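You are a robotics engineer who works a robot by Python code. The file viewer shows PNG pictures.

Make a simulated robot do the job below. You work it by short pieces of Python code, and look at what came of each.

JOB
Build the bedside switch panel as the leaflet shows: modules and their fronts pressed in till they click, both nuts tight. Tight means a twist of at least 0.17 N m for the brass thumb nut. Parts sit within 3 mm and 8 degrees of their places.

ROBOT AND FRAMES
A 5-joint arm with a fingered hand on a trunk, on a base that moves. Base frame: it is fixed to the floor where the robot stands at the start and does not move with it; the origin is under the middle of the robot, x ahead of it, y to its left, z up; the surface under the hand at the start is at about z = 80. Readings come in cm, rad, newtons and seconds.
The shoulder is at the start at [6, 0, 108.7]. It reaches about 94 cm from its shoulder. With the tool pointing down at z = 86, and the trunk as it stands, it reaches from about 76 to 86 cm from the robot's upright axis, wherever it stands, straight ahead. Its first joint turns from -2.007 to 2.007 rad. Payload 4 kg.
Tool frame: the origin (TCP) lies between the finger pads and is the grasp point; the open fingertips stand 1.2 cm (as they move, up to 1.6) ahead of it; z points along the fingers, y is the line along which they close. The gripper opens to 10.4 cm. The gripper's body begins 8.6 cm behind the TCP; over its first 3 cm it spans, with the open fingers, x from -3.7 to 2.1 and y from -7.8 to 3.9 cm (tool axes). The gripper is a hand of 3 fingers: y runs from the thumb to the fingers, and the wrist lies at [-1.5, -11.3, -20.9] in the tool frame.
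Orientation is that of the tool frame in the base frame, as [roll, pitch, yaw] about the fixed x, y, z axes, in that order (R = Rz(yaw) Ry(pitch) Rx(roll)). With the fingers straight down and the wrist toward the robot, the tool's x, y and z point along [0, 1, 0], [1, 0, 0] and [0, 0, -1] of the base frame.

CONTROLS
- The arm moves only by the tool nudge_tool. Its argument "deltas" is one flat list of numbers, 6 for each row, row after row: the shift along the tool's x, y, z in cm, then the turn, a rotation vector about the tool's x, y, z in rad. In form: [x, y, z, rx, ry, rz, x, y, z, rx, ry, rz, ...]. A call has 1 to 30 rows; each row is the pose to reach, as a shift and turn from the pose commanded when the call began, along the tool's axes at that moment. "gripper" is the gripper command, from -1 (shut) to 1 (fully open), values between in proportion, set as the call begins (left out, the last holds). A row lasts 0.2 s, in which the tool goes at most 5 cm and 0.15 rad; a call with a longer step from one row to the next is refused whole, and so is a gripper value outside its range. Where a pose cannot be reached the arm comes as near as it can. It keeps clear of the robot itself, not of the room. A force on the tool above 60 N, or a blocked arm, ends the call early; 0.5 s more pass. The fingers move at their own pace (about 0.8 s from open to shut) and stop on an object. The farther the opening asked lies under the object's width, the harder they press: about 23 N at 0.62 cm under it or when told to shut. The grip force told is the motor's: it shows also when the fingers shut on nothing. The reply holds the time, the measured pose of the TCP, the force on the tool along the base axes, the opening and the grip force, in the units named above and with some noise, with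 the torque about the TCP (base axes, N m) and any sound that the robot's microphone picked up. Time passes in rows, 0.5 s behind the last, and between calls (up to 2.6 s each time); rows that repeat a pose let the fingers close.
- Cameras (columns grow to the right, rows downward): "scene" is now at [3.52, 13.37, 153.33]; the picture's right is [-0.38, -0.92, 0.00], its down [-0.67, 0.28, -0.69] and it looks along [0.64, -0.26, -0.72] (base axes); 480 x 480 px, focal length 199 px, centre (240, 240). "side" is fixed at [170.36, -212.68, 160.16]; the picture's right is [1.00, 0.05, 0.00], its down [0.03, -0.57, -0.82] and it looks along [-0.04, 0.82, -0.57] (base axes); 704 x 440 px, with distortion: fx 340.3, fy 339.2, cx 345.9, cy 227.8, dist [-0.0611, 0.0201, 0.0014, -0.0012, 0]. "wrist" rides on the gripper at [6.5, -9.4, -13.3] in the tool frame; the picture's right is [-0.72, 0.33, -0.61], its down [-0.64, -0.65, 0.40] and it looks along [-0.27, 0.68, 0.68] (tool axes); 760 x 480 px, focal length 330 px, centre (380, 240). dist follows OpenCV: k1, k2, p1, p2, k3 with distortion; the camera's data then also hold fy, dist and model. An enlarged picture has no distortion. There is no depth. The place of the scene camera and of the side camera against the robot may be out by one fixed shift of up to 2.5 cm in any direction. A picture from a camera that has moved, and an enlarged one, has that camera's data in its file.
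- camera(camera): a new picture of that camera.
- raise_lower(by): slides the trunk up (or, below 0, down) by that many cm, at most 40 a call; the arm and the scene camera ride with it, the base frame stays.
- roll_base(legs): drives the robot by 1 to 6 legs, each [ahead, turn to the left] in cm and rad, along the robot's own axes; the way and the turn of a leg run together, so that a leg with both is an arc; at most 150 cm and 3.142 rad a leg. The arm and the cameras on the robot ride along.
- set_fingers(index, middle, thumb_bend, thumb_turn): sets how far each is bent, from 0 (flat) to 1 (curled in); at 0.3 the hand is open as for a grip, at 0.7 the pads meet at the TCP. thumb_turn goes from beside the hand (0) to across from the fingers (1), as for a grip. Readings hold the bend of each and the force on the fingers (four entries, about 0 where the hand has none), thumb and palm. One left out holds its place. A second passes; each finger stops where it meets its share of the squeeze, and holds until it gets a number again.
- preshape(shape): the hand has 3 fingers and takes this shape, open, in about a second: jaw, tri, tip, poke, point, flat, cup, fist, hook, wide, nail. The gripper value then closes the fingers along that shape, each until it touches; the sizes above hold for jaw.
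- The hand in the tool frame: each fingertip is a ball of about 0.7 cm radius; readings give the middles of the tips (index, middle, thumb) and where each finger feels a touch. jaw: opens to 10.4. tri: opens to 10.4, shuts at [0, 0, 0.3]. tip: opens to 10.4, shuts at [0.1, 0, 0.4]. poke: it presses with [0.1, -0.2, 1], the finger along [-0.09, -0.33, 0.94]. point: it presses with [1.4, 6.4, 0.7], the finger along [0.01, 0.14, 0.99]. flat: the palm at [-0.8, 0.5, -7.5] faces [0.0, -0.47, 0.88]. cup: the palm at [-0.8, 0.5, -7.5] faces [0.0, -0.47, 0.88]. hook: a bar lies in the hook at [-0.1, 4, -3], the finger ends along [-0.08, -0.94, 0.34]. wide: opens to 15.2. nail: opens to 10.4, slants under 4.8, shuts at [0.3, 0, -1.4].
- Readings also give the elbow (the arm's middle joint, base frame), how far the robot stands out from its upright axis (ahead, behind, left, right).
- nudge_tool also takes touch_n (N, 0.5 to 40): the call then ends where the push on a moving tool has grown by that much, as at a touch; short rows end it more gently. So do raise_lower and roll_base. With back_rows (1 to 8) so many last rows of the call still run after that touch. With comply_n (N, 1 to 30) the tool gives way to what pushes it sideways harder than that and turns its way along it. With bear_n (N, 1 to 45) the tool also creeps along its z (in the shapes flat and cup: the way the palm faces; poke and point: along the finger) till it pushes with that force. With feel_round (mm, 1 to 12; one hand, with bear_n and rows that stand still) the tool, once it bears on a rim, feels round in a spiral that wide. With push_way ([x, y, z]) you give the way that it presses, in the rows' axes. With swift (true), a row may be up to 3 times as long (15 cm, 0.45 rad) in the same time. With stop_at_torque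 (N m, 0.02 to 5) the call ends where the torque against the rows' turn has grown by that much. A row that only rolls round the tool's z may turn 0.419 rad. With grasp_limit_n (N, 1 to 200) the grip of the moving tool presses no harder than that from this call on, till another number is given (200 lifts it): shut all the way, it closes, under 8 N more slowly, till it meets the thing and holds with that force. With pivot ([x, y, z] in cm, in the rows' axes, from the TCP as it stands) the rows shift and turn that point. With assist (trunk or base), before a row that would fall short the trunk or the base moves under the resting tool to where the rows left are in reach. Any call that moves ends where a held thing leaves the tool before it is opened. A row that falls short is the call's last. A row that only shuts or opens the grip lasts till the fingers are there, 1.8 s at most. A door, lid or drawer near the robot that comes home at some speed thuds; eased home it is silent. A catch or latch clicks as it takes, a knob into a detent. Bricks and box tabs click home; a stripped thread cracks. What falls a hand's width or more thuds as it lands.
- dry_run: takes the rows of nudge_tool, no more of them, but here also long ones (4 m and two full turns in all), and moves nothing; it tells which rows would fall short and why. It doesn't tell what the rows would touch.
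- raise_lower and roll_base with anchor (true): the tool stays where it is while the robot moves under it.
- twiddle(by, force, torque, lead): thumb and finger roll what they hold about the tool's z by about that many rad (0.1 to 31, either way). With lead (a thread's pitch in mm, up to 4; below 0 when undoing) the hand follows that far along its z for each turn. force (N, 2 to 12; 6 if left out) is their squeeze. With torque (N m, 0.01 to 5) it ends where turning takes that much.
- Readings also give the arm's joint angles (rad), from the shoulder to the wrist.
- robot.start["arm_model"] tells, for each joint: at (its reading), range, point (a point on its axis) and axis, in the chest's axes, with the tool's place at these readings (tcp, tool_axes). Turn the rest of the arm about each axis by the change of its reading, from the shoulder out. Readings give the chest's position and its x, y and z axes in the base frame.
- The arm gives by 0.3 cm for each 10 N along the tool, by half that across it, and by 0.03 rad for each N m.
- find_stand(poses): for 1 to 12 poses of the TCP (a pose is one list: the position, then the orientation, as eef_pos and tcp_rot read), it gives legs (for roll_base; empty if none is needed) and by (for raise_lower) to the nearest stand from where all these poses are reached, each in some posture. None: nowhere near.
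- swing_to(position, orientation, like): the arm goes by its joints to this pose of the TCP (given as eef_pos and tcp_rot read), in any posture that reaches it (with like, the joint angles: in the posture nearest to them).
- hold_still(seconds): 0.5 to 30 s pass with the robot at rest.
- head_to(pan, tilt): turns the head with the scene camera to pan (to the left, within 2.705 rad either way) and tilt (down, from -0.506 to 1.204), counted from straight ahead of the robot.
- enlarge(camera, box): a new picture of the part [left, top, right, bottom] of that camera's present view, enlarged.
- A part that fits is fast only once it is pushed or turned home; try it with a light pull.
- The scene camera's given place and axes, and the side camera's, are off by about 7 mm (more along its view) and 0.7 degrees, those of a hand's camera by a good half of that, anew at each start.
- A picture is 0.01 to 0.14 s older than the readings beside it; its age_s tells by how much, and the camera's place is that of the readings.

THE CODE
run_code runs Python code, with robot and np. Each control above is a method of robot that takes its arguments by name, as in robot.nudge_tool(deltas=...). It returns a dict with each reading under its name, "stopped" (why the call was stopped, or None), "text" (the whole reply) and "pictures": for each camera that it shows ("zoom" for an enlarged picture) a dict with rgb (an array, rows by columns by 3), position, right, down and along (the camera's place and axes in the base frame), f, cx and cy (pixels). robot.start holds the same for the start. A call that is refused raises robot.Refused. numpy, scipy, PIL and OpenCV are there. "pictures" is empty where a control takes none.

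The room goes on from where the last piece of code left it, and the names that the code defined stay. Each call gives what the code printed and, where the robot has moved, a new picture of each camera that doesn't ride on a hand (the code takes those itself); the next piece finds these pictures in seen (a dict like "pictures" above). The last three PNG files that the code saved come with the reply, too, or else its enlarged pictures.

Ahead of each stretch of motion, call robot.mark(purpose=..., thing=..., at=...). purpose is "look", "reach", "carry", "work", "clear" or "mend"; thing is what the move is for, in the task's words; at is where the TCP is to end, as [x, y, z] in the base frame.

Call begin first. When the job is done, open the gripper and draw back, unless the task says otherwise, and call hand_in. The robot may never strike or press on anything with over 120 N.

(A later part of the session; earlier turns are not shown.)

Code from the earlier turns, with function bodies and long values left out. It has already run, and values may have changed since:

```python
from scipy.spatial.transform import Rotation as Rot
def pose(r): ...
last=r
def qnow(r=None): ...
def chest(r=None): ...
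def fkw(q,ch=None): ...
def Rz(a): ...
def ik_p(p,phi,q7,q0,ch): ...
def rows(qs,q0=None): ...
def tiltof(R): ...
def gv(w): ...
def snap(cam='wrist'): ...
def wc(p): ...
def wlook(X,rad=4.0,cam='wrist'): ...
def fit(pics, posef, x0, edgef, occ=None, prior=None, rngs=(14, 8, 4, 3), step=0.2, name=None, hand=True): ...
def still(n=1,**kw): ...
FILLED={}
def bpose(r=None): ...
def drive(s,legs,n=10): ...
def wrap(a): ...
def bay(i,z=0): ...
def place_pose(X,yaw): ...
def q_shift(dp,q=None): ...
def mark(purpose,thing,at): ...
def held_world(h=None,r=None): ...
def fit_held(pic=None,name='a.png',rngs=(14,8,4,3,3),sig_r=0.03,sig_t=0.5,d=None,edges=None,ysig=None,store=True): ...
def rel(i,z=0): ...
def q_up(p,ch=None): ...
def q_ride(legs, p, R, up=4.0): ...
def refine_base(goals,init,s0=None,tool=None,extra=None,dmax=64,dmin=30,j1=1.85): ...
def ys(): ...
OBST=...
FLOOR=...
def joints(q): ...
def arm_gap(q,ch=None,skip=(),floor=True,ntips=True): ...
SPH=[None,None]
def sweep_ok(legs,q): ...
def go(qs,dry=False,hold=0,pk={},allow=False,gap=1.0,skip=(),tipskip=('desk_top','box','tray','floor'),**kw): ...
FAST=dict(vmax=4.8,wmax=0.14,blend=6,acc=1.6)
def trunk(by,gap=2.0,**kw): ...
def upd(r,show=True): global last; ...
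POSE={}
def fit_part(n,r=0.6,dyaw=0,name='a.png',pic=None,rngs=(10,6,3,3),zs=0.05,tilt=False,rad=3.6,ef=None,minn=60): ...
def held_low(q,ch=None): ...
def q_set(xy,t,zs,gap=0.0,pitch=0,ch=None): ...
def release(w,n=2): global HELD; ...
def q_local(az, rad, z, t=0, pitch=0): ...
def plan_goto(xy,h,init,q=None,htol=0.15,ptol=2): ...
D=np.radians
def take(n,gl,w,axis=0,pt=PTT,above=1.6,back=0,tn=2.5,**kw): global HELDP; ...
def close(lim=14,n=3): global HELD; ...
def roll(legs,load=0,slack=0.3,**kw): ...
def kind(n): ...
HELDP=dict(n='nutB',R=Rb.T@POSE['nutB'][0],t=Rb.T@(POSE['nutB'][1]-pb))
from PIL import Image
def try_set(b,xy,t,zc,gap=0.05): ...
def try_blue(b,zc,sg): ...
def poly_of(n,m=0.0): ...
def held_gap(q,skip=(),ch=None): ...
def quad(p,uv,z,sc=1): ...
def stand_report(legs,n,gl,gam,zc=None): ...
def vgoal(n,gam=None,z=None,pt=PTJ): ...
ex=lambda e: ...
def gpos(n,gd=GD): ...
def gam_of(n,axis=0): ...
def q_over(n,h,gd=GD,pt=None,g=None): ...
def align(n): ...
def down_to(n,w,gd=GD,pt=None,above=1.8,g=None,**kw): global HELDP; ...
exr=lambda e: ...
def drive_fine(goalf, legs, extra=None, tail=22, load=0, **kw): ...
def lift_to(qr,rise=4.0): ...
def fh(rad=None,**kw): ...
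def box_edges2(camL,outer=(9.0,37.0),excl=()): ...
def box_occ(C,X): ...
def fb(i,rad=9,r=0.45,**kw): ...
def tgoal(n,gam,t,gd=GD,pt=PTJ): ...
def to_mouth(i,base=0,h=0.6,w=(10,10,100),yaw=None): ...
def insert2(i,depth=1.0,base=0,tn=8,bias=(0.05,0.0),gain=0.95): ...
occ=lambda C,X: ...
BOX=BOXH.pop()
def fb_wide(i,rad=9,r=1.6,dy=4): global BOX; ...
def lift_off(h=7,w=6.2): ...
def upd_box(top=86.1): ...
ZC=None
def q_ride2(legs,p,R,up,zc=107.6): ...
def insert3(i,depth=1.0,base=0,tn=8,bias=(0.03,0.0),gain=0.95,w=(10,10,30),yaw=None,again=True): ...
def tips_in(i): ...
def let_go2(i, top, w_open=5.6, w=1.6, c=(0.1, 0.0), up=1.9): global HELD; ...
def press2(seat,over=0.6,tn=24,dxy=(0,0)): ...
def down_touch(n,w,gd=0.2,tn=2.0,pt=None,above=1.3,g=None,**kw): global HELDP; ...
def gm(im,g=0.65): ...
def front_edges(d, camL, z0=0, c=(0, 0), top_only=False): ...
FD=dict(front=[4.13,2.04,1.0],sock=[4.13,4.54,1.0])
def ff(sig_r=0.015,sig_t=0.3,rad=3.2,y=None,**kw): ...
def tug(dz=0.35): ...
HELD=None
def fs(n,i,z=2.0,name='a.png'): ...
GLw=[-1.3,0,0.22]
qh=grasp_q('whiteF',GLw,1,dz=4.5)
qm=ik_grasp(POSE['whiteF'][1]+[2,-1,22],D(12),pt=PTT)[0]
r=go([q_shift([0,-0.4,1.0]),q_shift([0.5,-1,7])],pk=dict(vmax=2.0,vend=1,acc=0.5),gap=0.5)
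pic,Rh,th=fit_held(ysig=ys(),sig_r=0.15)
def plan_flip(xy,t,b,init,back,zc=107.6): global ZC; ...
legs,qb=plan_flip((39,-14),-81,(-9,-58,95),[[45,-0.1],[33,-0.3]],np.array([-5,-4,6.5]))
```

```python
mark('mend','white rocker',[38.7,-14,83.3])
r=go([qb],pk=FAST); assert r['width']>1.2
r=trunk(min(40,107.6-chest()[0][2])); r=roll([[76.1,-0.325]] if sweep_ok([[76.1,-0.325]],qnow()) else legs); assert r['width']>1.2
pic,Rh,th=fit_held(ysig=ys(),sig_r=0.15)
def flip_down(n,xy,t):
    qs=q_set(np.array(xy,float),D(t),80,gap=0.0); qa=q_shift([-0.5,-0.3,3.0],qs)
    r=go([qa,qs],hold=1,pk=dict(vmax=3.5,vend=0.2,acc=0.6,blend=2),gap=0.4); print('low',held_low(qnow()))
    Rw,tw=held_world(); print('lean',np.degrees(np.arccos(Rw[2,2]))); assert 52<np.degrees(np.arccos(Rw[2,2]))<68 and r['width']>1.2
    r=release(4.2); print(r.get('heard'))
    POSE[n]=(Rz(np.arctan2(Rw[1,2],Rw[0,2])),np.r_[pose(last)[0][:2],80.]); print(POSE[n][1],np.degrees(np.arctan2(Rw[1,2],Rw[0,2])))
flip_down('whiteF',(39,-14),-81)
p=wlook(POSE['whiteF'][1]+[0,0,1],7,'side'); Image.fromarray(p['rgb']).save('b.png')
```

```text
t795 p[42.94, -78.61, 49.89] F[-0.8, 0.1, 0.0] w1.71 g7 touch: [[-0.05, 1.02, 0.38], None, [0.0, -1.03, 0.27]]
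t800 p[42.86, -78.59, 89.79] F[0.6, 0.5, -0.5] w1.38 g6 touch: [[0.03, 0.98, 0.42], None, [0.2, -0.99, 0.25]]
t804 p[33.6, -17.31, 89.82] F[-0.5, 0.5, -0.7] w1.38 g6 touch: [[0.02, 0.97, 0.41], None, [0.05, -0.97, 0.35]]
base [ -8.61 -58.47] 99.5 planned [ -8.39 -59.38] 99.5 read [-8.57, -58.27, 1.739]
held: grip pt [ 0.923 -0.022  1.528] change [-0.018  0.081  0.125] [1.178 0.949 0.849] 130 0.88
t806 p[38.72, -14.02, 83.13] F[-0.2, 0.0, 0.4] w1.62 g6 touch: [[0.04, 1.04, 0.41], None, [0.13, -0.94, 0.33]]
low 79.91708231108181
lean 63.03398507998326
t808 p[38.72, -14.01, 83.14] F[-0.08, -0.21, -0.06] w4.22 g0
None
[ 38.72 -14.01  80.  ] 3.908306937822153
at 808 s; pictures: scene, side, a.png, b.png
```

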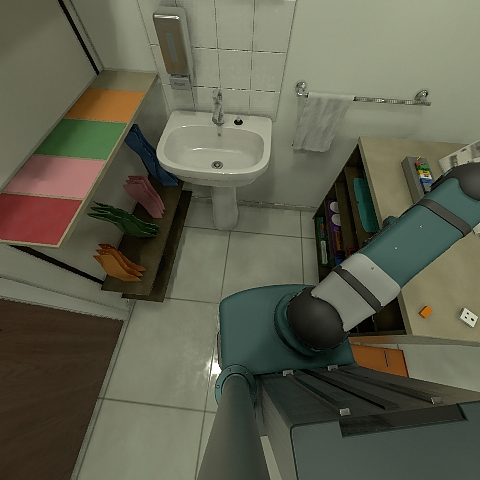

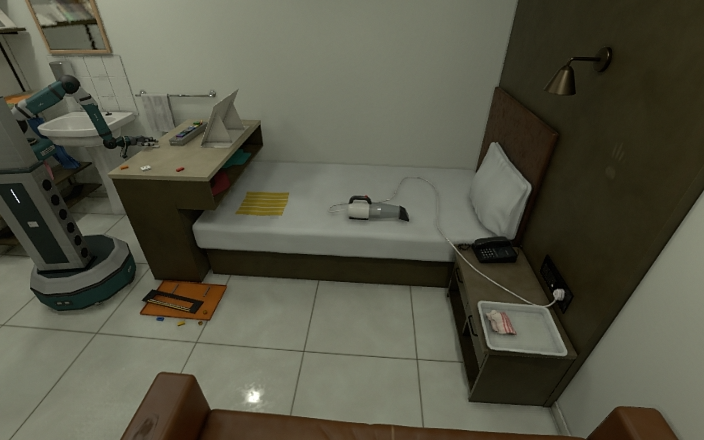

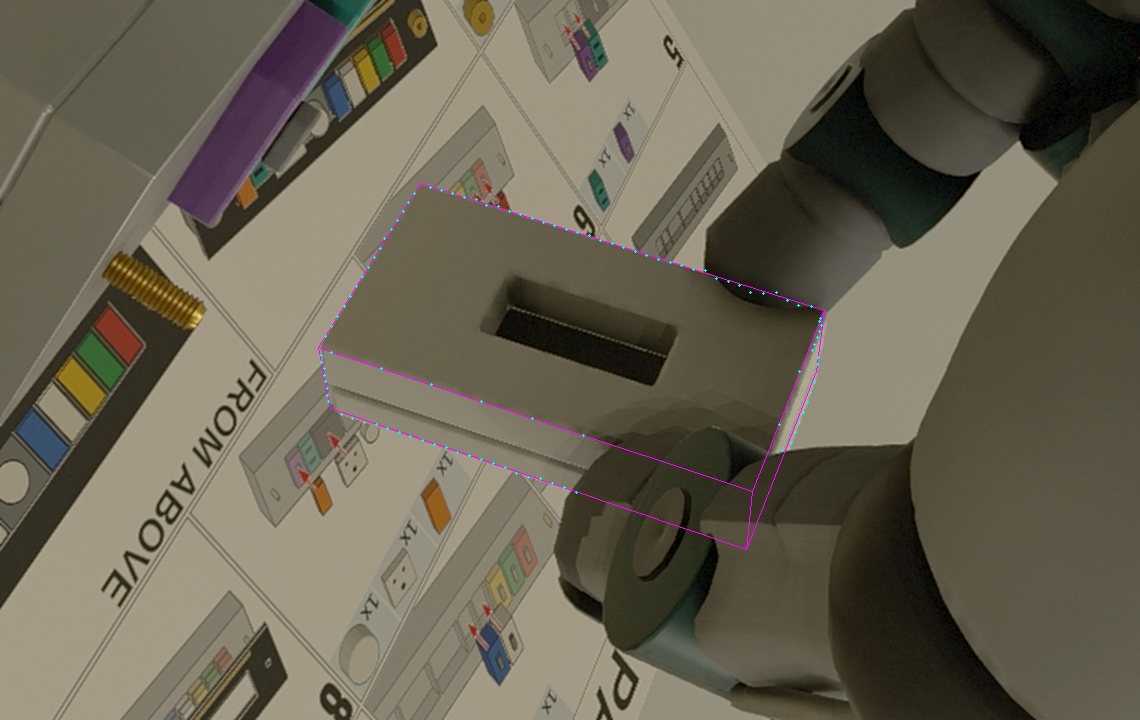

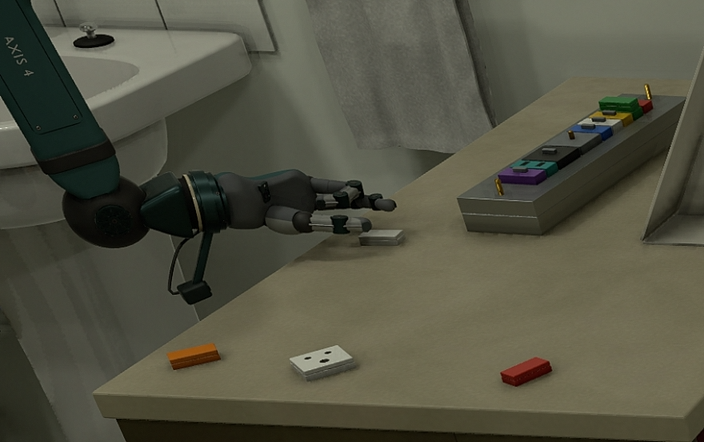

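```python
def go_pick(n,gam,t,init,w,gd=0.13,up=5.0,tol=0.02,hd=88,rise=5.0,dmin=31,dmax=62,shape=None,via=None):
    g=tgoal(n,gam,t,gd=gd); SPH[1]=None
    legs=refine_base([(*g,tol)],init,extra=lambda e:8*abs(wrap(e[2]-D(hd))),dmin=dmin,dmax=dmax); assert legs
    qr=q_ride(legs,*g,up=up); assert sweep_ok(legs,qr)
    mark('reach',NAME[n],g[0]); q1=q_shift([0,0,rise]); W=[q1]+(via or [])+[qr]
    r=go(W,pk=dict(FAST,vend=0.8,blend=4),gripper=gv(w)); assert np.linalg.norm(pose(r)[0]-fkw(qr)[0])<1.5
    if shape: upd(robot.preshape(shape=shape))
    roll(legs)
NAME=dict(whiteF='white rocker',blueF='blue rocker',redF='red rocker',yellowF='yellow rocker',orangeF='orange front',socketF='socket face',knob='knob')
q1=q_shift([0,0,5]); qv=q_up(np.array([38,-32,92.]))*0.6+q1*0.4
go_pick('whiteF',4,1,[[36,-0.2]],5.6,up=6,shape='jaw',via=[qv])
p=fit_part('whiteF',r=1.4,dyaw=12,rad=3.0)
```

```text
legs [[31.84, -0.2003]] cost 32 viol 0.000 end [-10.6 -26.8] 88 [(1.2, 38.2, 82)]
t812 p[37.41, -35.99, 87.35] F[0.4, 0.8, -0.6] w5.45 g0
t813 p[37.43, -36.03, 87.32] F[0.4, -0.1, 0.0] w9.39 g0
t815 p[38.89, -14.36, 87.31] F[-0.2, 0.3, -0.2] w9.56 g0
base [-10.53 -27.15] 87.8 planned [-10.54 -26.89] 88.0 read [-10.47, -27.1, 1.534]
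whiteF centre [ 38.891 -14.234  80.482] moved [ 0.171 -0.224 -0.018] turn [0.9] x axis az 4.8 156 0.93
at 815 s; pictures: scene, side, a.png
```

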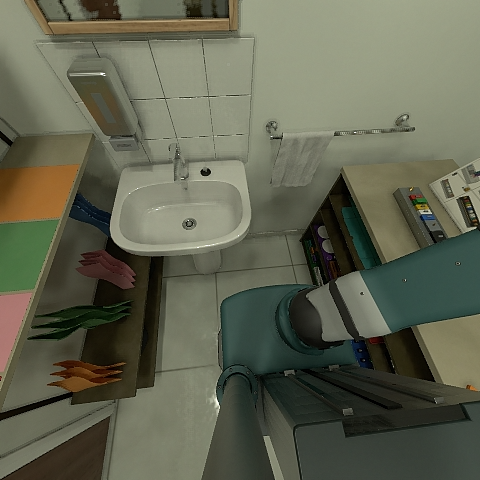

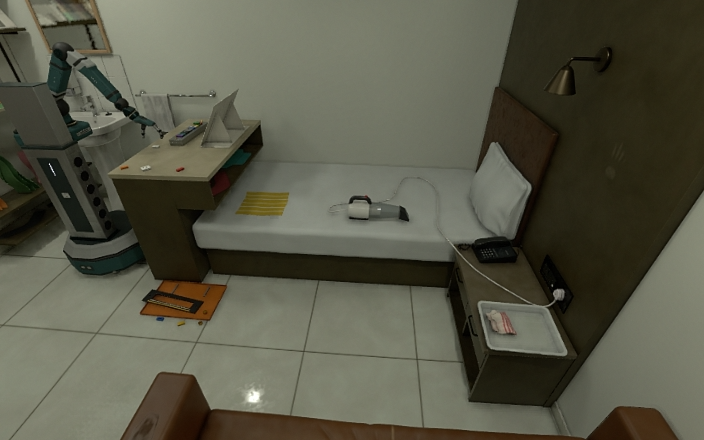

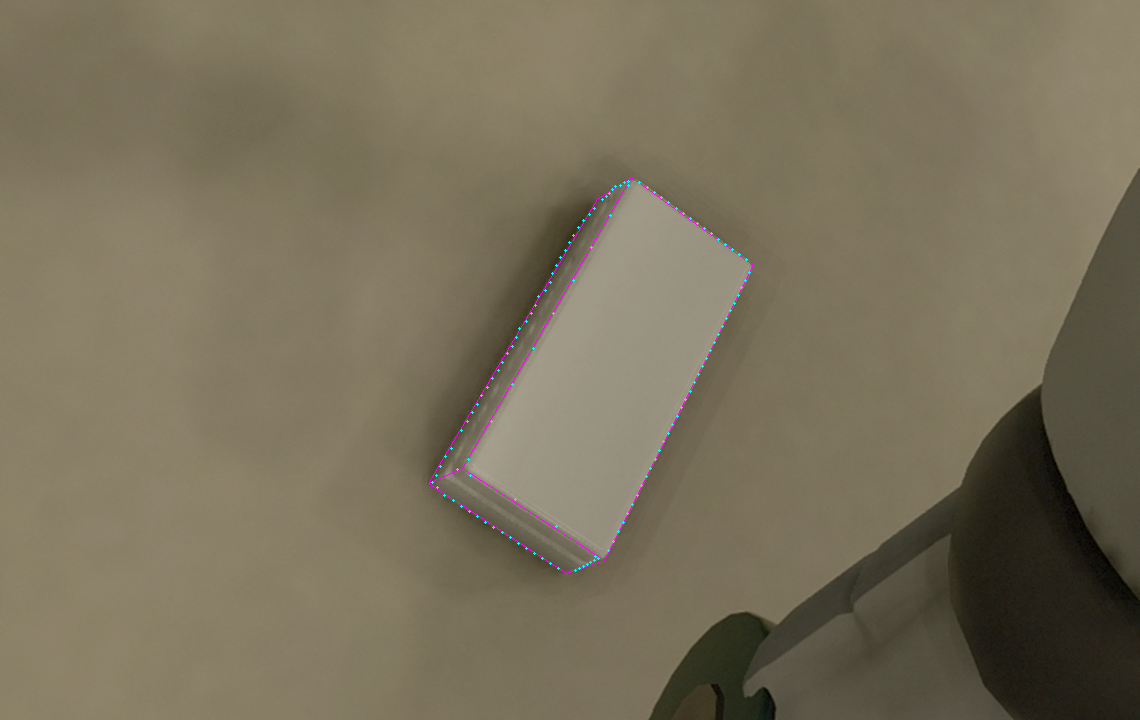

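```python
def pick_front(n,w=5.2,gd=0.17,lim=12,**kw):
    global HELD
    if kind(n)=='front': align(n)
    r=down_touch(n,w,gd=gd,gap=0.0,**kw)
    r=close(lim,n=2); POSE.pop(n); FLOOR.pop(n,None); assert 3.3<r['width']<4.3
    r=go([q_shift([0,0,0.8]),q_shift([0,0,3])],pk=dict(vmax=1.5,vend=1.2,acc=0.4),gap=-1); print(r['finger forces']); assert r['width']>3.2
    HELD['t']=np.array([HELD['t'][0],-0.08,min(HELD['t'][2],1.22)]); pic,Rh,th=ff(); print(th,np.degrees(Rot.from_matrix(Rh@HELDP['R'].T).as_rotvec()).round(1)); return r
r=pick_front('whiteF')
def plan_place(i,init,hd=78,up=5.0,base=1.0,zc=None):
    global ZC
    g=place_pose(bay(i,base),BOX[2]); ZC=zc; SPH[1]=None; legs=refine_base([(*g,0)],init,extra=lambda e:5*abs(wrap(e[2]-D(hd)))); assert legs
    qr=q_ride2(legs,*g,up,zc or chest()[0][2]); ok=sweep_ok(legs,qr); ZC=None; print(qr.round(2),ok); assert ok; return legs,qr
legs,qr=plan_place(3,[[35,-0.3]])
```

```text
tilt 1.2
t821 p[38.87, -13.93, 81.25] F[0.0, 0.0, 0.7] w5.17 g0 touch: [None, [-1.51, 3.22, 1.13], None] stopped: stopped in row 11: the force on the tool changed by as much as was asked; the commanded pose now lies on the r
   miss [-0.05  0.09  0.07] [[0.65, 3.4, 0.44], [-1.12, 3.26, 0.37], [-0.01, -3.27, 0.24]]
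t822 p[38.82, -13.9, 81.09] F[0.06, 0.14, 0.17] w3.74 g12 touch: [[0.62, 2.04, 0.38], [-1.12, 2.05, 0.3], [0.0, -2.1, 0.29]]
   forces [6.4, 3.1, 0.1, 0.0, 9.7, 0.0] [[0.69, 2.41, 0.39], [-1.12, 2.5, 0.26], [-0.04, -2.63, 0.3]]
t824 p[38.76, -13.86, 84.22] F[-0.2, -0.1, 0.7] w3.68 g12 touch: [[0.58, 2.06, 0.43], [-1.14, 1.95, 0.44], [0.03, -2.11, 0.27]]
[6.6, 3.8, 0.1, 0.1, 10.4, 0.0]
held: grip pt [-0.203 -0.07   0.556] change [ 0.025  0.01  -0.164] [ 0.218  0.53  -0.191] 101 0.96
[-0.209 -0.071  1.056] [ 0.2  0.5 -0.2]
legs [[38.46, -0.5207]] cost 43 viol -0.000 end [0.5 9.3] 58 [(0.0, 38.0, 62)]
[ 1.08  0.32  2.2  -0.02  0.02] True
at 824 s; pictures: scene, side, a.png
```

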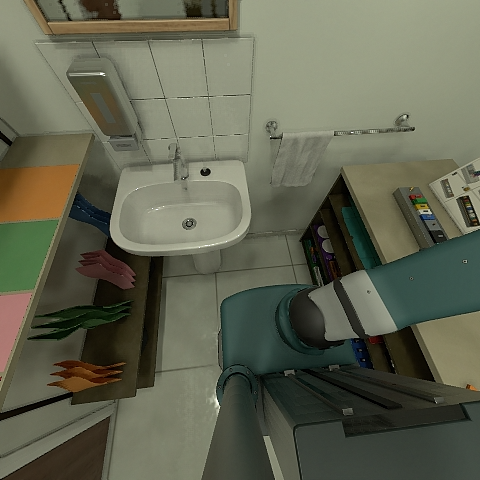

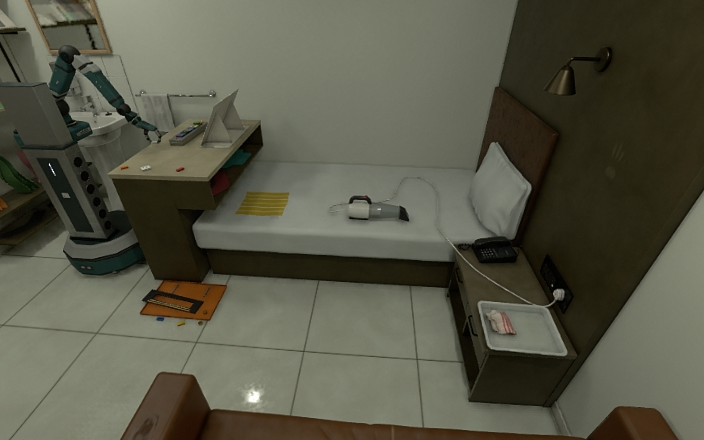

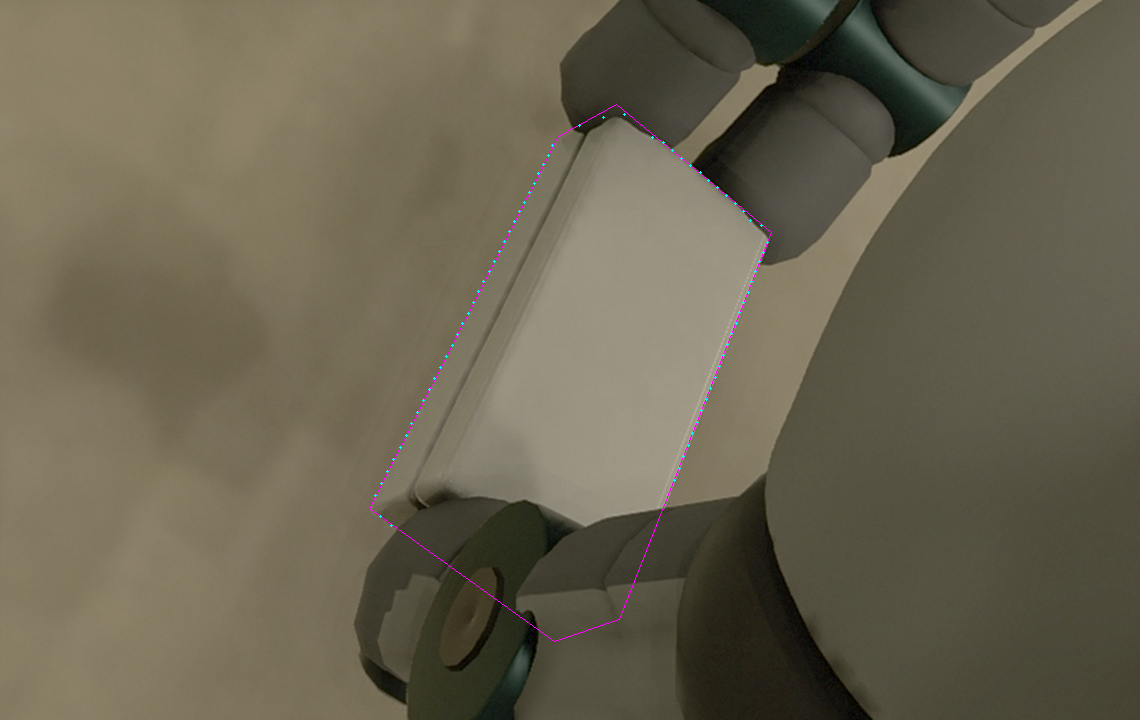

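```python
def carry_front(n,i,legs,qr,lift=True):
    mark('carry',NAME[n],bay(i,2.3))
    if lift:
        r=go([q_shift([0,0,2.5]),qr],pk=dict(FAST,vend=0.8,blend=3)); assert r['width']>3 and np.linalg.norm(pose(r)[0]-fkw(qr)[0])<1.5
    ff(); drive_fine(lambda:place_pose(bay(i,1.0),BOX[2]),legs)
    ff(); fb(i,rad=9,r=0.8)
    r=to_mouth(i,base=1.0,h=0.9,w=(10,10,30))
    ff(); fb(i,rad=7); print(rel(i,1.0))
carry_front('whiteF',3,legs,qr)
```

```text
t826 p[33.34, 2.22, 91.04] F[0.6, -0.4, 0.0] w3.69 g12 touch: [[0.58, 2.02, 0.44], [-1.18, 2.04, 0.33], [0.0, -2.05, 0.24]]
held: grip pt [-0.22  -0.062  0.584] change [-0.016  0.007  0.028] [ 0.138 -0.055  0.209] 84 0.9
legs [[38.13, -0.5099]] cost 41 viol -0.000 end [0.3 9.1] 59 [(0.0, 38.2, 62)]
t828 p[52.7, 13.63, 91.06] F[0.6, 0.3, -0.1] w3.69 g12 touch: [[0.49, 2.07, 0.36], [-1.16, 2.0, 0.37], [0.12, -2.13, 0.34]]
base [0.16 9.13] 59.0 planned [0.33 9.1 ] 58.6 read [0.18, 9.18, 1.026]
line error -0.06 deg
held: grip pt [-0.203 -0.068  0.583] change [ 0.017 -0.006 -0.001] [-0.29   0.285  1.147] 91 0.92
bay 4 [52.962 12.498 83.913] change [-0.094 -0.042 -0.092] [-0.023  0.522 -0.013] 384 0.98 yaw -4.55
orientation error [-0.541  0.035 -0.041]
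t830 p[53.09, 12.71, 87.08] F[-0.4, -0.2, 0.7] w3.64 g12 touch: [[0.51, 1.96, 0.39], [-1.1, 2.0, 0.43], [0.02, -2.12, 0.35]]
held: grip pt [-0.171 -0.068  0.5  ] change [ 0.033 -0.    -0.083] [1.872 4.231 0.879] 95 0.96
bay 4 [53.01  12.533 84.027] change [0.047 0.035 0.114] [-0.005  0.044 -0.098] 250 0.94 yaw -4.65
(array([-0.014,  0.042,  1.054]), array([ 3.673,  1.883, -0.747]))
at 830 s; pictures: scene, side, a.png, b.png
```

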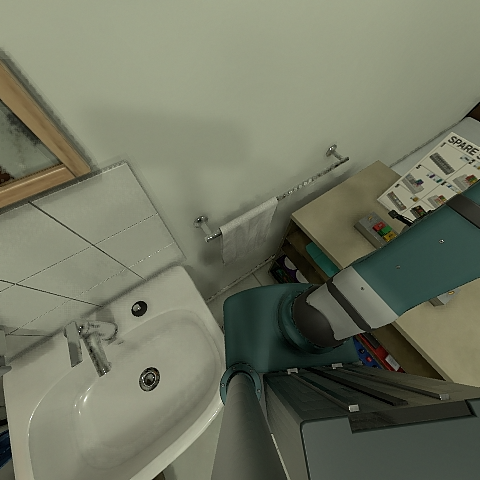

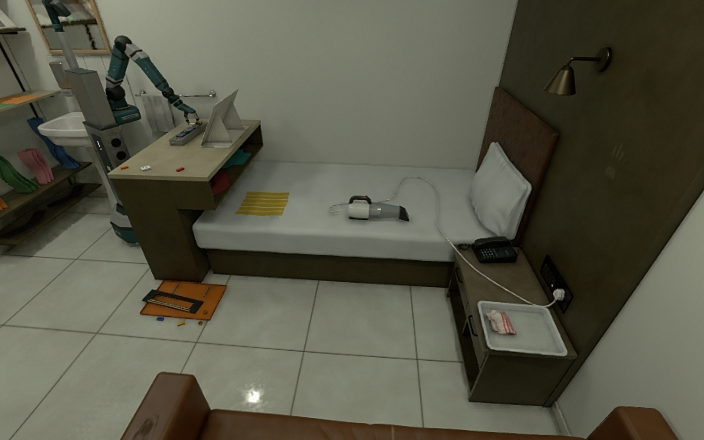

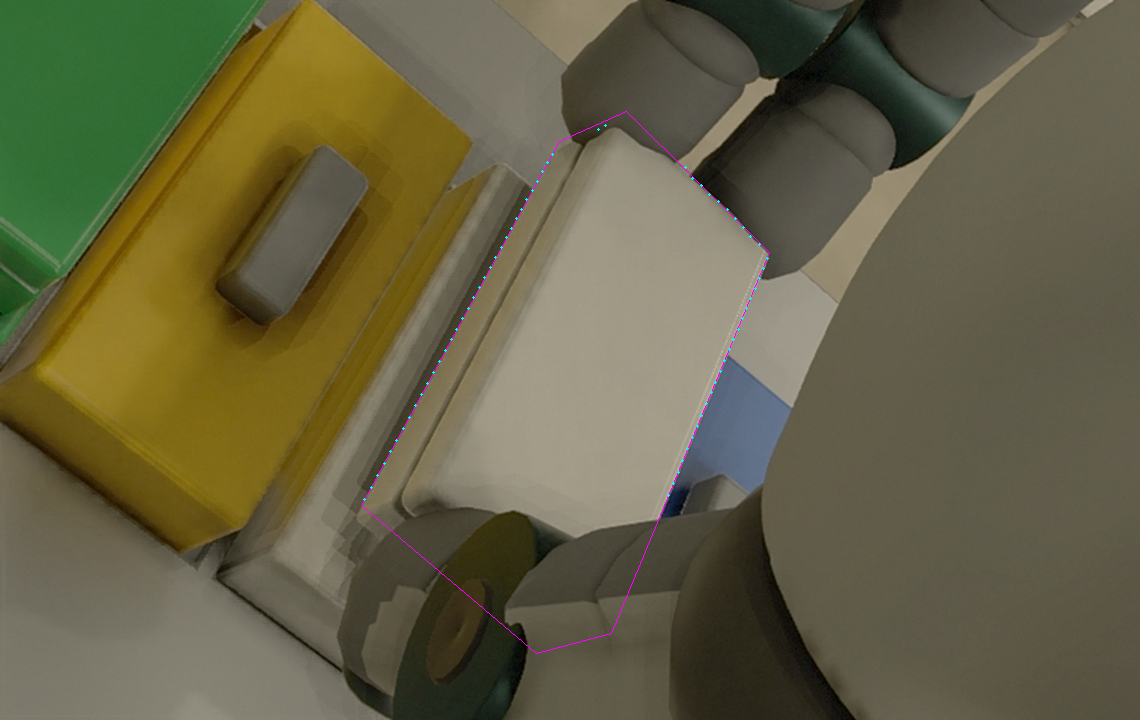

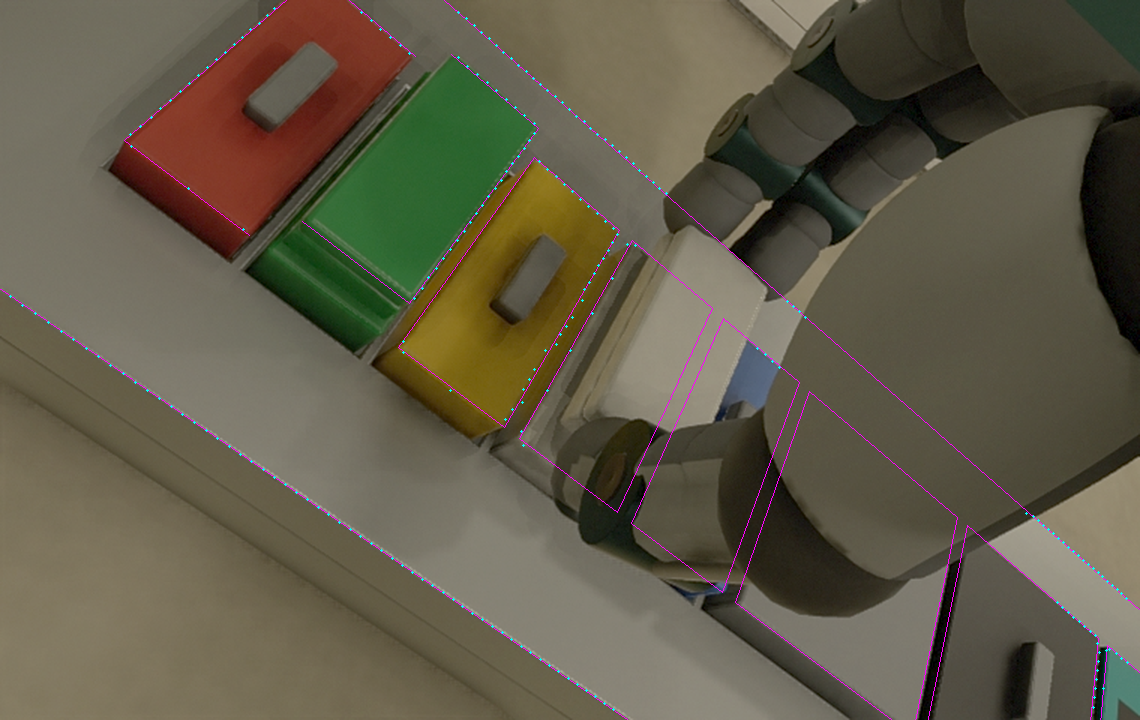

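```python
def ff(sig_r=0.012,sig_yaw=0.04,rad=3.2,y=None,name='a.png',d=None,edges=None,rngs=(8,5,3,3),sig_z=0.12):
    Rw,tw=held_world(); d=d or FD[kind(HELD['n'])]; pic=wlook(tw+Rw[:,2]*0.5,rad if d[1]<4 else 4.2); p,R=pose(pic['read']); H=dict(HELD); R0=HELDP['R']
    y=0.5*(ys()[0]-0.09) if y is None else y
    rv0=Rot.from_matrix(H['R']@R0.T).as_rotvec()
    def hp(x): return Rot.from_rotvec(x[3:6]).as_matrix()@R0,H['t']+x[:3]
    def posef(x): Rh,th=hp(x); return R@Rh,p+R@th
    def prior(x): return np.repeat(np.r_[x[0]/0.3,(H['t'][1]+x[1]-y)/0.02,x[2]/sig_z,x[3:5]/sig_r,x[5]/sig_yaw]/3,36)
    x,info=fit([(pic,wc(pic))],posef,np.r_[0,0,0,np.clip(rv0[:2],-0.01,0.01),rv0[2]],edges or (lambda c:front_edges(d,c)),prior=prior,rngs=rngs,name=name,step=0.1)
    HELD['R'],HELD['t']=hp(x); print('held',HELD['t'].round(3),'turn',np.degrees(x[3:]).round(1),info['n']-216,info['inl']); return pic,HELD['R'],HELD['t']
HELD['t']=np.array([-0.21,-0.068,1.08]); HELD['R']=Rot.from_rotvec([0,0,0.02]).as_matrix()@HELDP['R']
ff(); print(rel(3,1.0)); ff(rad=3.5); print(rel(3,1.0))
```

```text
held [-0.196 -0.085  1.06 ] turn [-0.2  0.2  1.1] 87 0.98
(array([-0.012, -0.016,  0.993]), array([-1.107, -0.308,  0.165]))
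held [-0.196 -0.083  1.06 ] turn [-0.1  0.2  1.2] 87 0.98
(array([-0.01 , -0.016,  0.993]), array([-1.096, -0.265,  0.111]))
at 830 s; pictures: a.png
```

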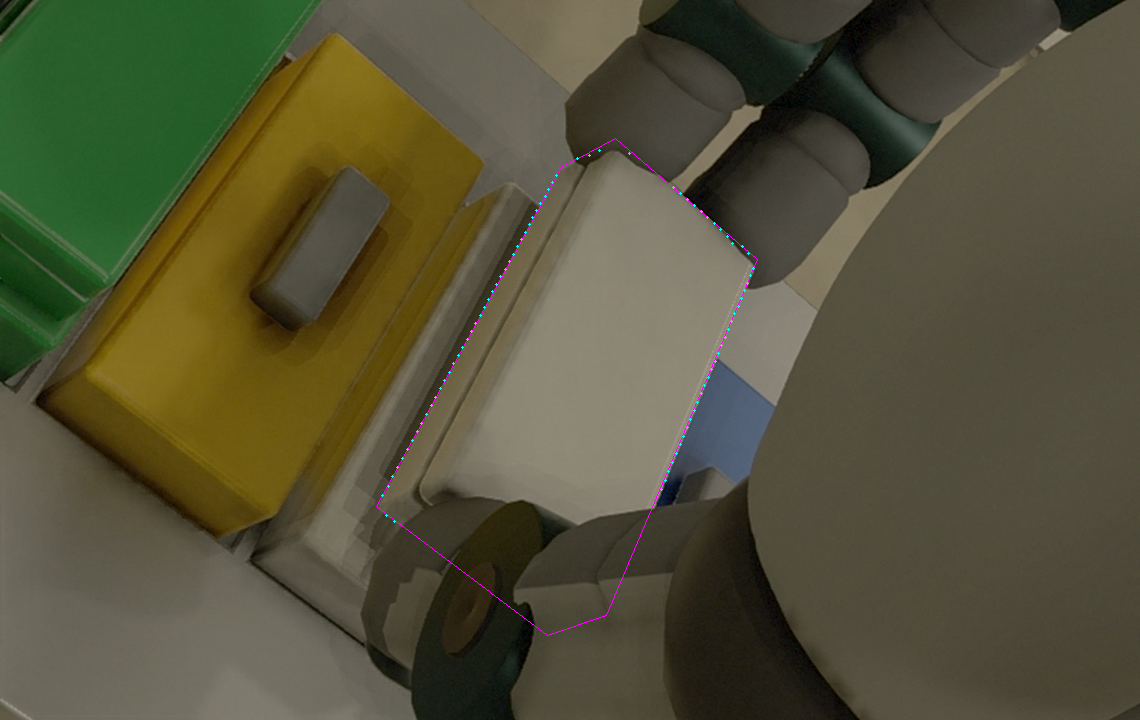

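```python
def seat_front(n,i,depth=0.2,tn=8):
    mark('work',NAME[n],bay(i,2.2))
    dep=insert3(i,depth=depth,base=1.0,tn=tn,again=False,bias=(0.0,0.0)); print(last.get('heard'),last['finger forces']); return dep,'snap' in str(last.get('heard'))
def finish_front(n,i,h=2.0,w=5.6,pull=True):
    global HELD
    if pull:
        r=tug(0.38); assert r.get('mean force',r['contact_force'])[2]<-0.7,'no pull felt'
    HELD=None; FILLED[i]=(n,h); mark('clear',NAME[n],pose(last)[0]+[0,0,6])
    if pull: still(1,gripper=gv(w))
    lift_off(6,w); fb(i,rad=9,r=0.6)
dep,ok=seat_front('whiteF',3)
if ok: finish_front('whiteF',3)
else: ff(); fb(3,rad=7); print(rel(3,1.0))
```

```text
left [-1.   0.1 -0.1]
t831 p[53.12, 12.67, 86.01] F[-0.2, -0.2, 6.5] w3.62 g12 touch: [[0.54, 1.96, 0.35], [-1.13, 2.0, 0.39], [0.05, -2.13, 0.36]] heard: snap
   in by 0.08
snap [6.8, 3.8, 0.0, 0.0, 11.8, 0.0]
t832 p[53.13, 12.8, 86.16] F[-0.63, 0.03, 1.33] w3.61 g12 touch: [[0.56, 2.01, 0.4], [-1.09, 2.02, 0.35], [-0.06, -2.06, 0.28]]
Traceback (most recent call last):
  File "code307", line 12, in <module>
    if ok: finish_front('whiteF',3)
           ~~~~~~~~~~~~^^^^^^^^^^^^
  File "code307", line 7, in finish_front
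    r=tug(0.38); assert r.get('mean force',r['contact_force'])[2]<-0.7,'no pull felt'
                        ^^^^^^^^^^^^^^^^^^^^^^^^^^^^^^^^^^^^^^^^^^^^^^
AssertionError: no pull felt
at 832 s; pictures: scene, side
```

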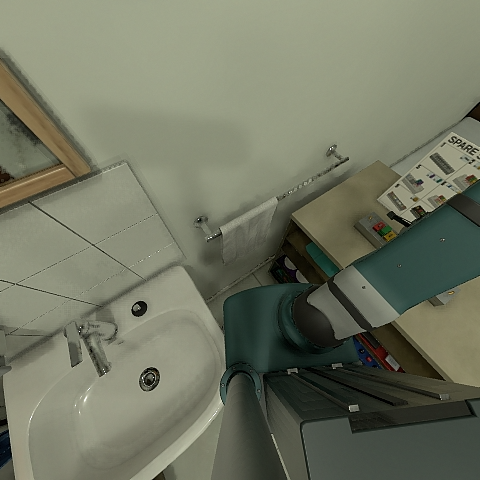

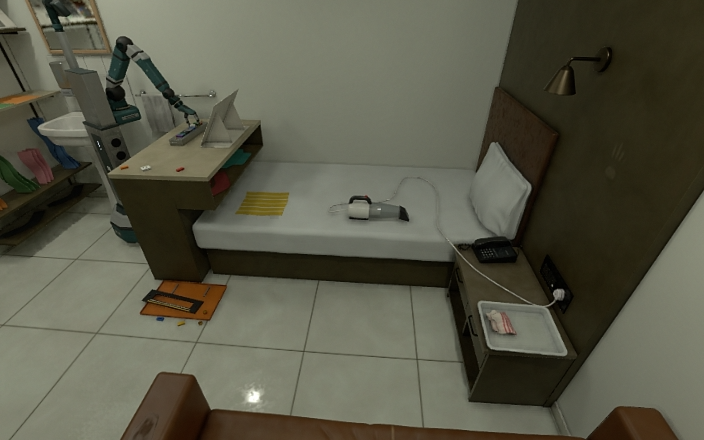

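```python
def tug(dz=None,want=2.5):
    F=last.get('mean force',last['contact_force'])[2]; dz=(F+want)/14.5
    return upd(robot.nudge_tool(deltas=rows([q_shift([0,0,dz])]*3),touch_n=12))
finish_front('whiteF',3)
```

```text
t832 p[53.09, 12.72, 86.22] F[0.11, 0.04, -3.38] w3.58 g12 touch: [[0.44, 1.98, 0.4], [-1.12, 1.99, 0.44], [0.0, -2.09, 0.22]]
t834 p[53.05, 12.69, 86.43] F[0.06, 0.06, -1.18] w5.58 g0
t835 p[53.15, 12.75, 92.37] F[-0.1, 1.0, -0.1] w5.60 g0
bay 4 [52.989 12.542 83.985] change [-0.021  0.009 -0.042] [0.143 0.968 0.072] 402 0.93 yaw -4.58
at 835 s; pictures: scene, side, b.png
```

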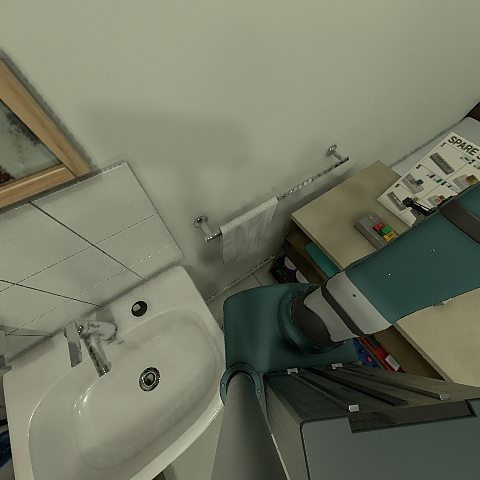

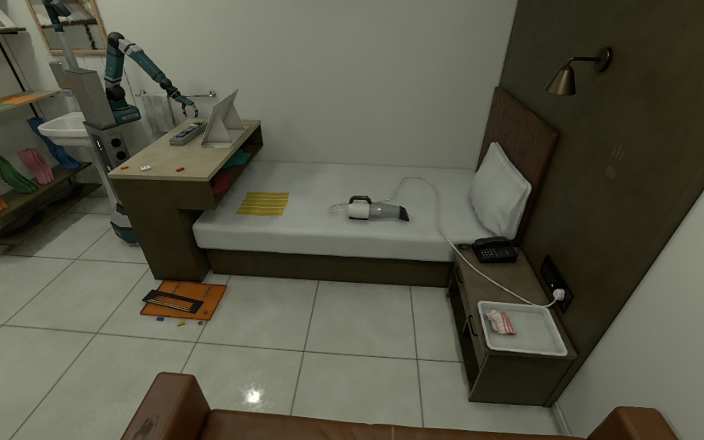

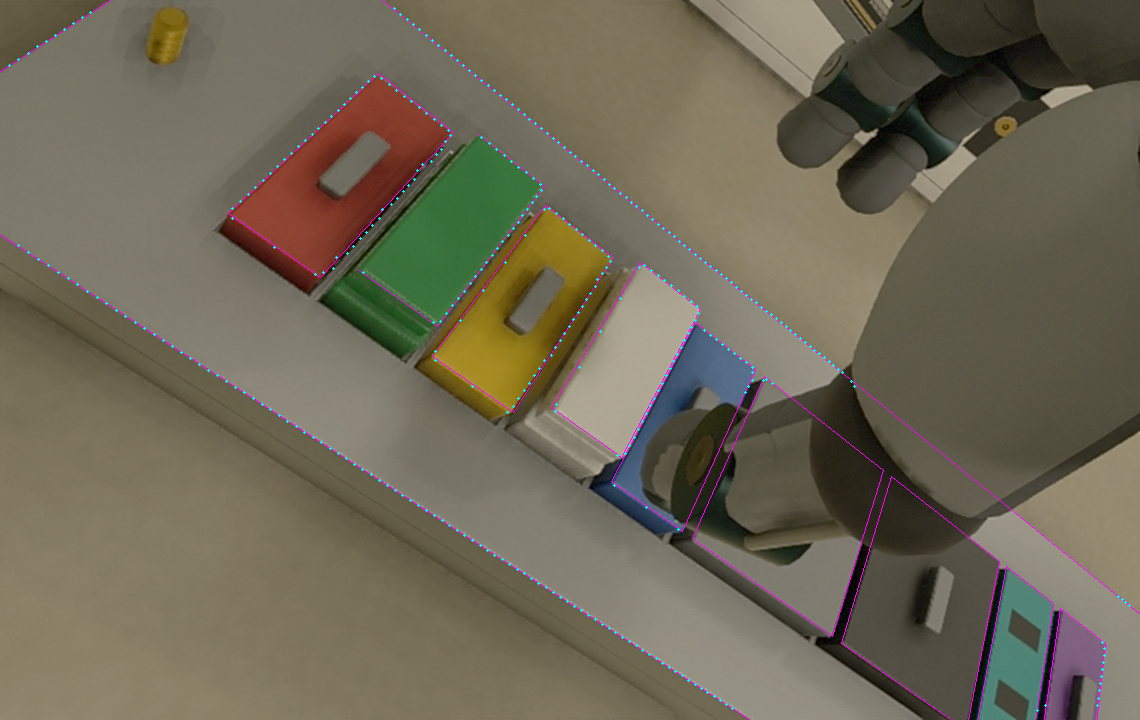

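```python
OBST.pop('purple',None); upd_box(86.2)
g=tgoal('yellowF',29.1,2,gd=0.13); best=None
for init in ([[-60,0.6],[-75,0.4]],[[-135,1.0]]):
    SPH[1]=None; l=refine_base([(*g,0.02)],init,tool=qnow(),dmax=48,dmin=36,extra=lambda e:3*abs(wrap(e[2]-D(115))))
    if l and best is None: best=l
assert best
mark('reach','yellow rocker',g[0])
r=roll(best); r=trunk(-40)
qh=q_over('yellowF',5.0,gd=0.13); print(qh.round(2),tiltof(fkw(qh)[1]),arm_gap(qh))
r=go([qh],pk=dict(FAST,vend=0.8),gripper=gv(5.6))
p=fit_part('yellowF',r=1.0,dyaw=7.5,rad=3.0)
```

```text
legs [[-51.99, 0.6676], [-89.49, 0.4403]] cost 146 viol -0.000 end [  19.9 -124.3] 122 [(-1.2, 48.0, 92)]
legs [[-148.11, 1.404]] cost 155 viol -0.080 end [  22.1 -125.3] 139 [(1.6, 48.5, 106)]
t842 p[40.91, -75.15, 92.4] F[0.6, 0.1, 0.0] w5.60 g0
base [  20.47 -124.1 ] 122.5 planned [  19.92 -124.28] 122.5 read [20.69, -124.25, 2.138]
t848 p[40.78, -75.13, 52.52] F[-0.4, -0.4, -0.4] w5.60 g0
[ 1.6   1.69  1.15 -0.34  0.04] 1.397422203685506 (3.6, 'tray', 'index')
t851 p[67.07, -87.27, 6.24] F[1.1, -0.2, 0.6] w5.60 g0
yellowF centre [ 67.097 -87.485   0.553] moved [ 0.212  0.037 -0.016] turn [-0.2] x axis az 28.9 147 0.97
at 851 s; pictures: scene, side, a.png
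```

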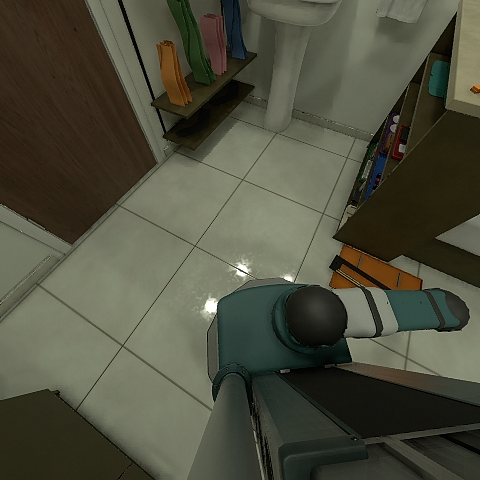

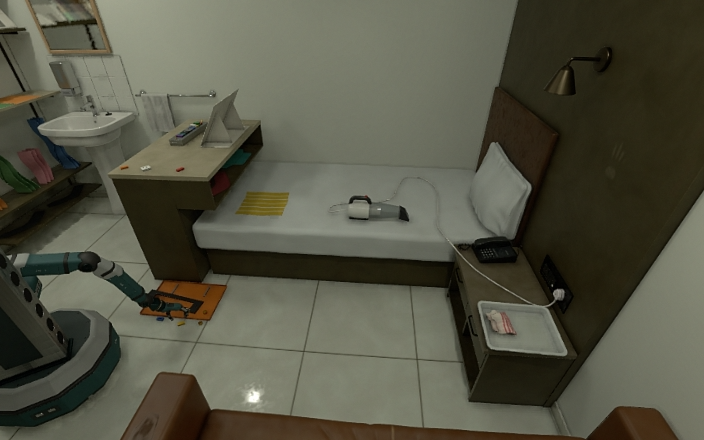

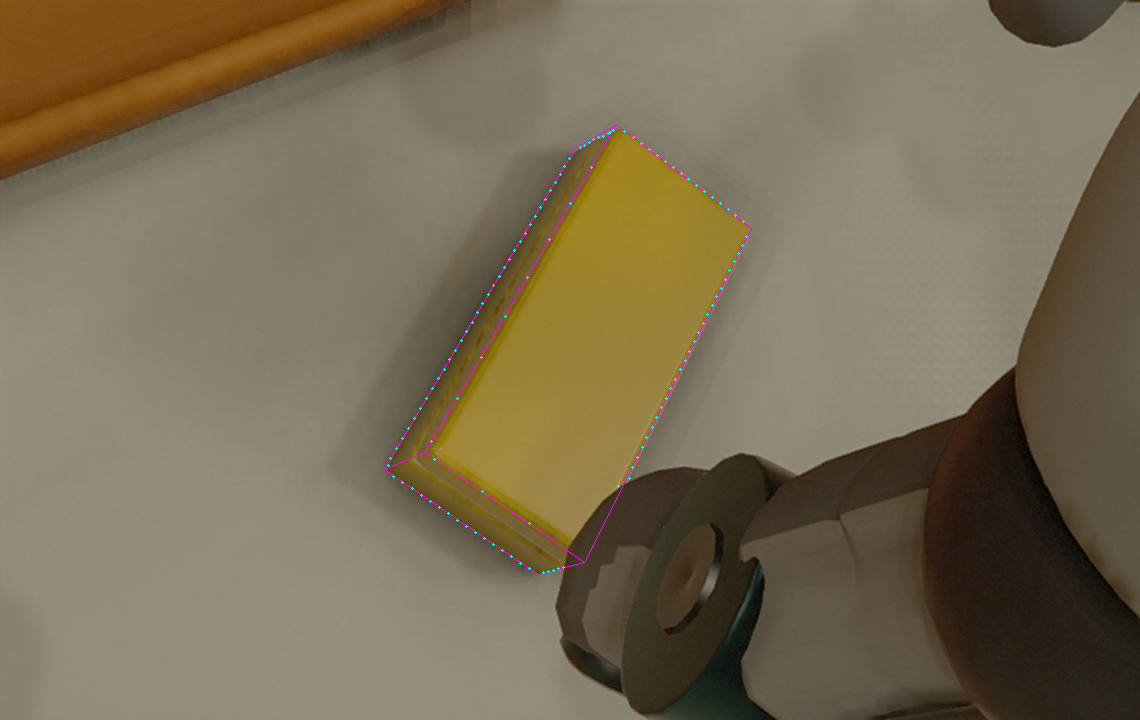

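```python
OBST['tray']=([(37.5,-82.3),(83.3,-84.2),(84.5,-55.2),(38.7,-53.3)],0,1.3)
r=pick_front('yellowF',w=5.0)
legs,qr=plan_place(2,[[90,-0.45],[50,-0.5]],zc=107.6)
mark('carry','yellow rocker',bay(2,2.3))
r=go([qr],pk=dict(FAST,vend=1.5)); assert r['width']>3 and np.linalg.norm(pose(r)[0]-fkw(qr)[0])<1.5
r=trunk(min(40,107.6-chest()[0][2])); assert sweep_ok(legs,qnow()) and chest()[0][2]>106
carry_front('yellowF',2,legs,qr,lift=False)
```

```text
tilt 1.5
t854 p[67.04, -87.23, 1.23] F[0.3, 0.0, -0.8] w5.03 g0
   miss [ 0.    0.05 -0.02] [[0.62, 3.23, 0.45], [-1.13, 3.16, 0.31], [-0.02, -3.28, 0.34]]
t856 p[67.06, -87.22, 1.26] F[0.04, 0.06, 0.02] w3.71 g12 touch: [[0.58, 2.02, 0.43], [-1.08, 1.99, 0.28], [0.02, -2.09, 0.26]]
   forces [7.0, 2.7, 0.0, 0.1, 9.7, 0.0] [[0.61, 2.44, 0.45], [-1.16, 2.54, 0.18], [-0.02, -2.57, 0.33]]
t857 p[66.87, -87.23, 4.2] F[-1.0, 0.0, -0.3] w3.62 g12 touch: [[0.61, 1.91, 0.38], [-1.13, 2.01, 0.48], [0.04, -2.19, 0.29]]
[8.0, 3.6, 0.0, 0.0, 11.6, 0.0]
held [-0.247 -0.082  1.197] turn [-0.1 -0.1 -0.9] 91 0.99
[-0.247 -0.082  1.197] [-0.1 -0.1 -0.9]
legs [[23.58, -0.0879], [117.97, -0.8264]] cost 145 viol -0.000 end [ 1.2 10.8] 70 [(0.0, 38.7, 73)]
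[ 1.28  0.33  2.17 -0.01  0.05] True
t860 p[49.14, -80.16, 51.21] F[0.3, -0.3, 0.2] w3.62 g12 touch: [[0.54, 1.91, 0.42], [-1.14, 1.93, 0.33], [0.05, -2.21, 0.31]]
t865 p[49.0, -80.15, 91.23] F[0.4, -0.1, -0.5] w3.46 g12 touch: [[0.62, 1.89, 0.45], [-1.04, 2.06, 0.39], [-0.09, -2.14, 0.3]]
held [-0.312 -0.084  1.213] turn [-0.2 -0.2 -1.6] 87 0.98
t872 p[46.2, 2.14, 91.22] F[-1.1, -0.4, 0.0] w3.46 g12 touch: [[0.57, 1.85, 0.35], [-1.09, 1.97, 0.4], [-0.15, -2.1, 0.34]]
base [ -4.82 -10.04] 78.9 planned [ -4.75 -10.47] 78.9 read [-4.88, -10.43, 1.377]
legs [[22.39, -0.186]] cost 23 viol 0.000 end [ 1.5 11.4] 68 [(0.0, 38.3, 72)]
t874 p[53.78, 13.9, 91.1] F[-0.7, -0.3, 0.7] w3.43 g12 touch: [[0.59, 1.88, 0.35], [-1.13, 2.0, 0.38], [-0.11, -2.13, 0.29]]
base [ 1.39 11.25] 68.4 planned [ 1.48 11.41] 68.3 read [1.39, 10.93, 1.193]
line error 0.26 deg
held [-0.284 -0.082  1.205] turn [-0.  -0.2 -1.1] 86 0.99
bay 3 [53.158 14.947 83.898] change [-0.03  -0.088 -0.087] [ 0.048  0.737 -0.076] 382 0.98 yaw -4.65
orientation error [-0.142  0.01  -0.011]
t875 p[53.25, 15.24, 87.03] F[0.4, -0.4, -0.5] w3.43 g12 touch: [[0.61, 1.93, 0.43], [-1.12, 2.0, 0.39], [-0.01, -2.16, 0.3]]
held [-0.255 -0.109  1.153] turn [-0.1 -0.  -0.8] 86 0.99
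bay 3 [53.188 15.006 83.865] change [ 0.03   0.059 -0.033] [0.042 0.043 0.052] 220 1.0 yaw -4.60
(array([-0.07 ,  0.015,  1.005]), array([ 0.006, -0.121, -0.442]))
at 875 s; pictures: scene, side, a.png, b.png
```

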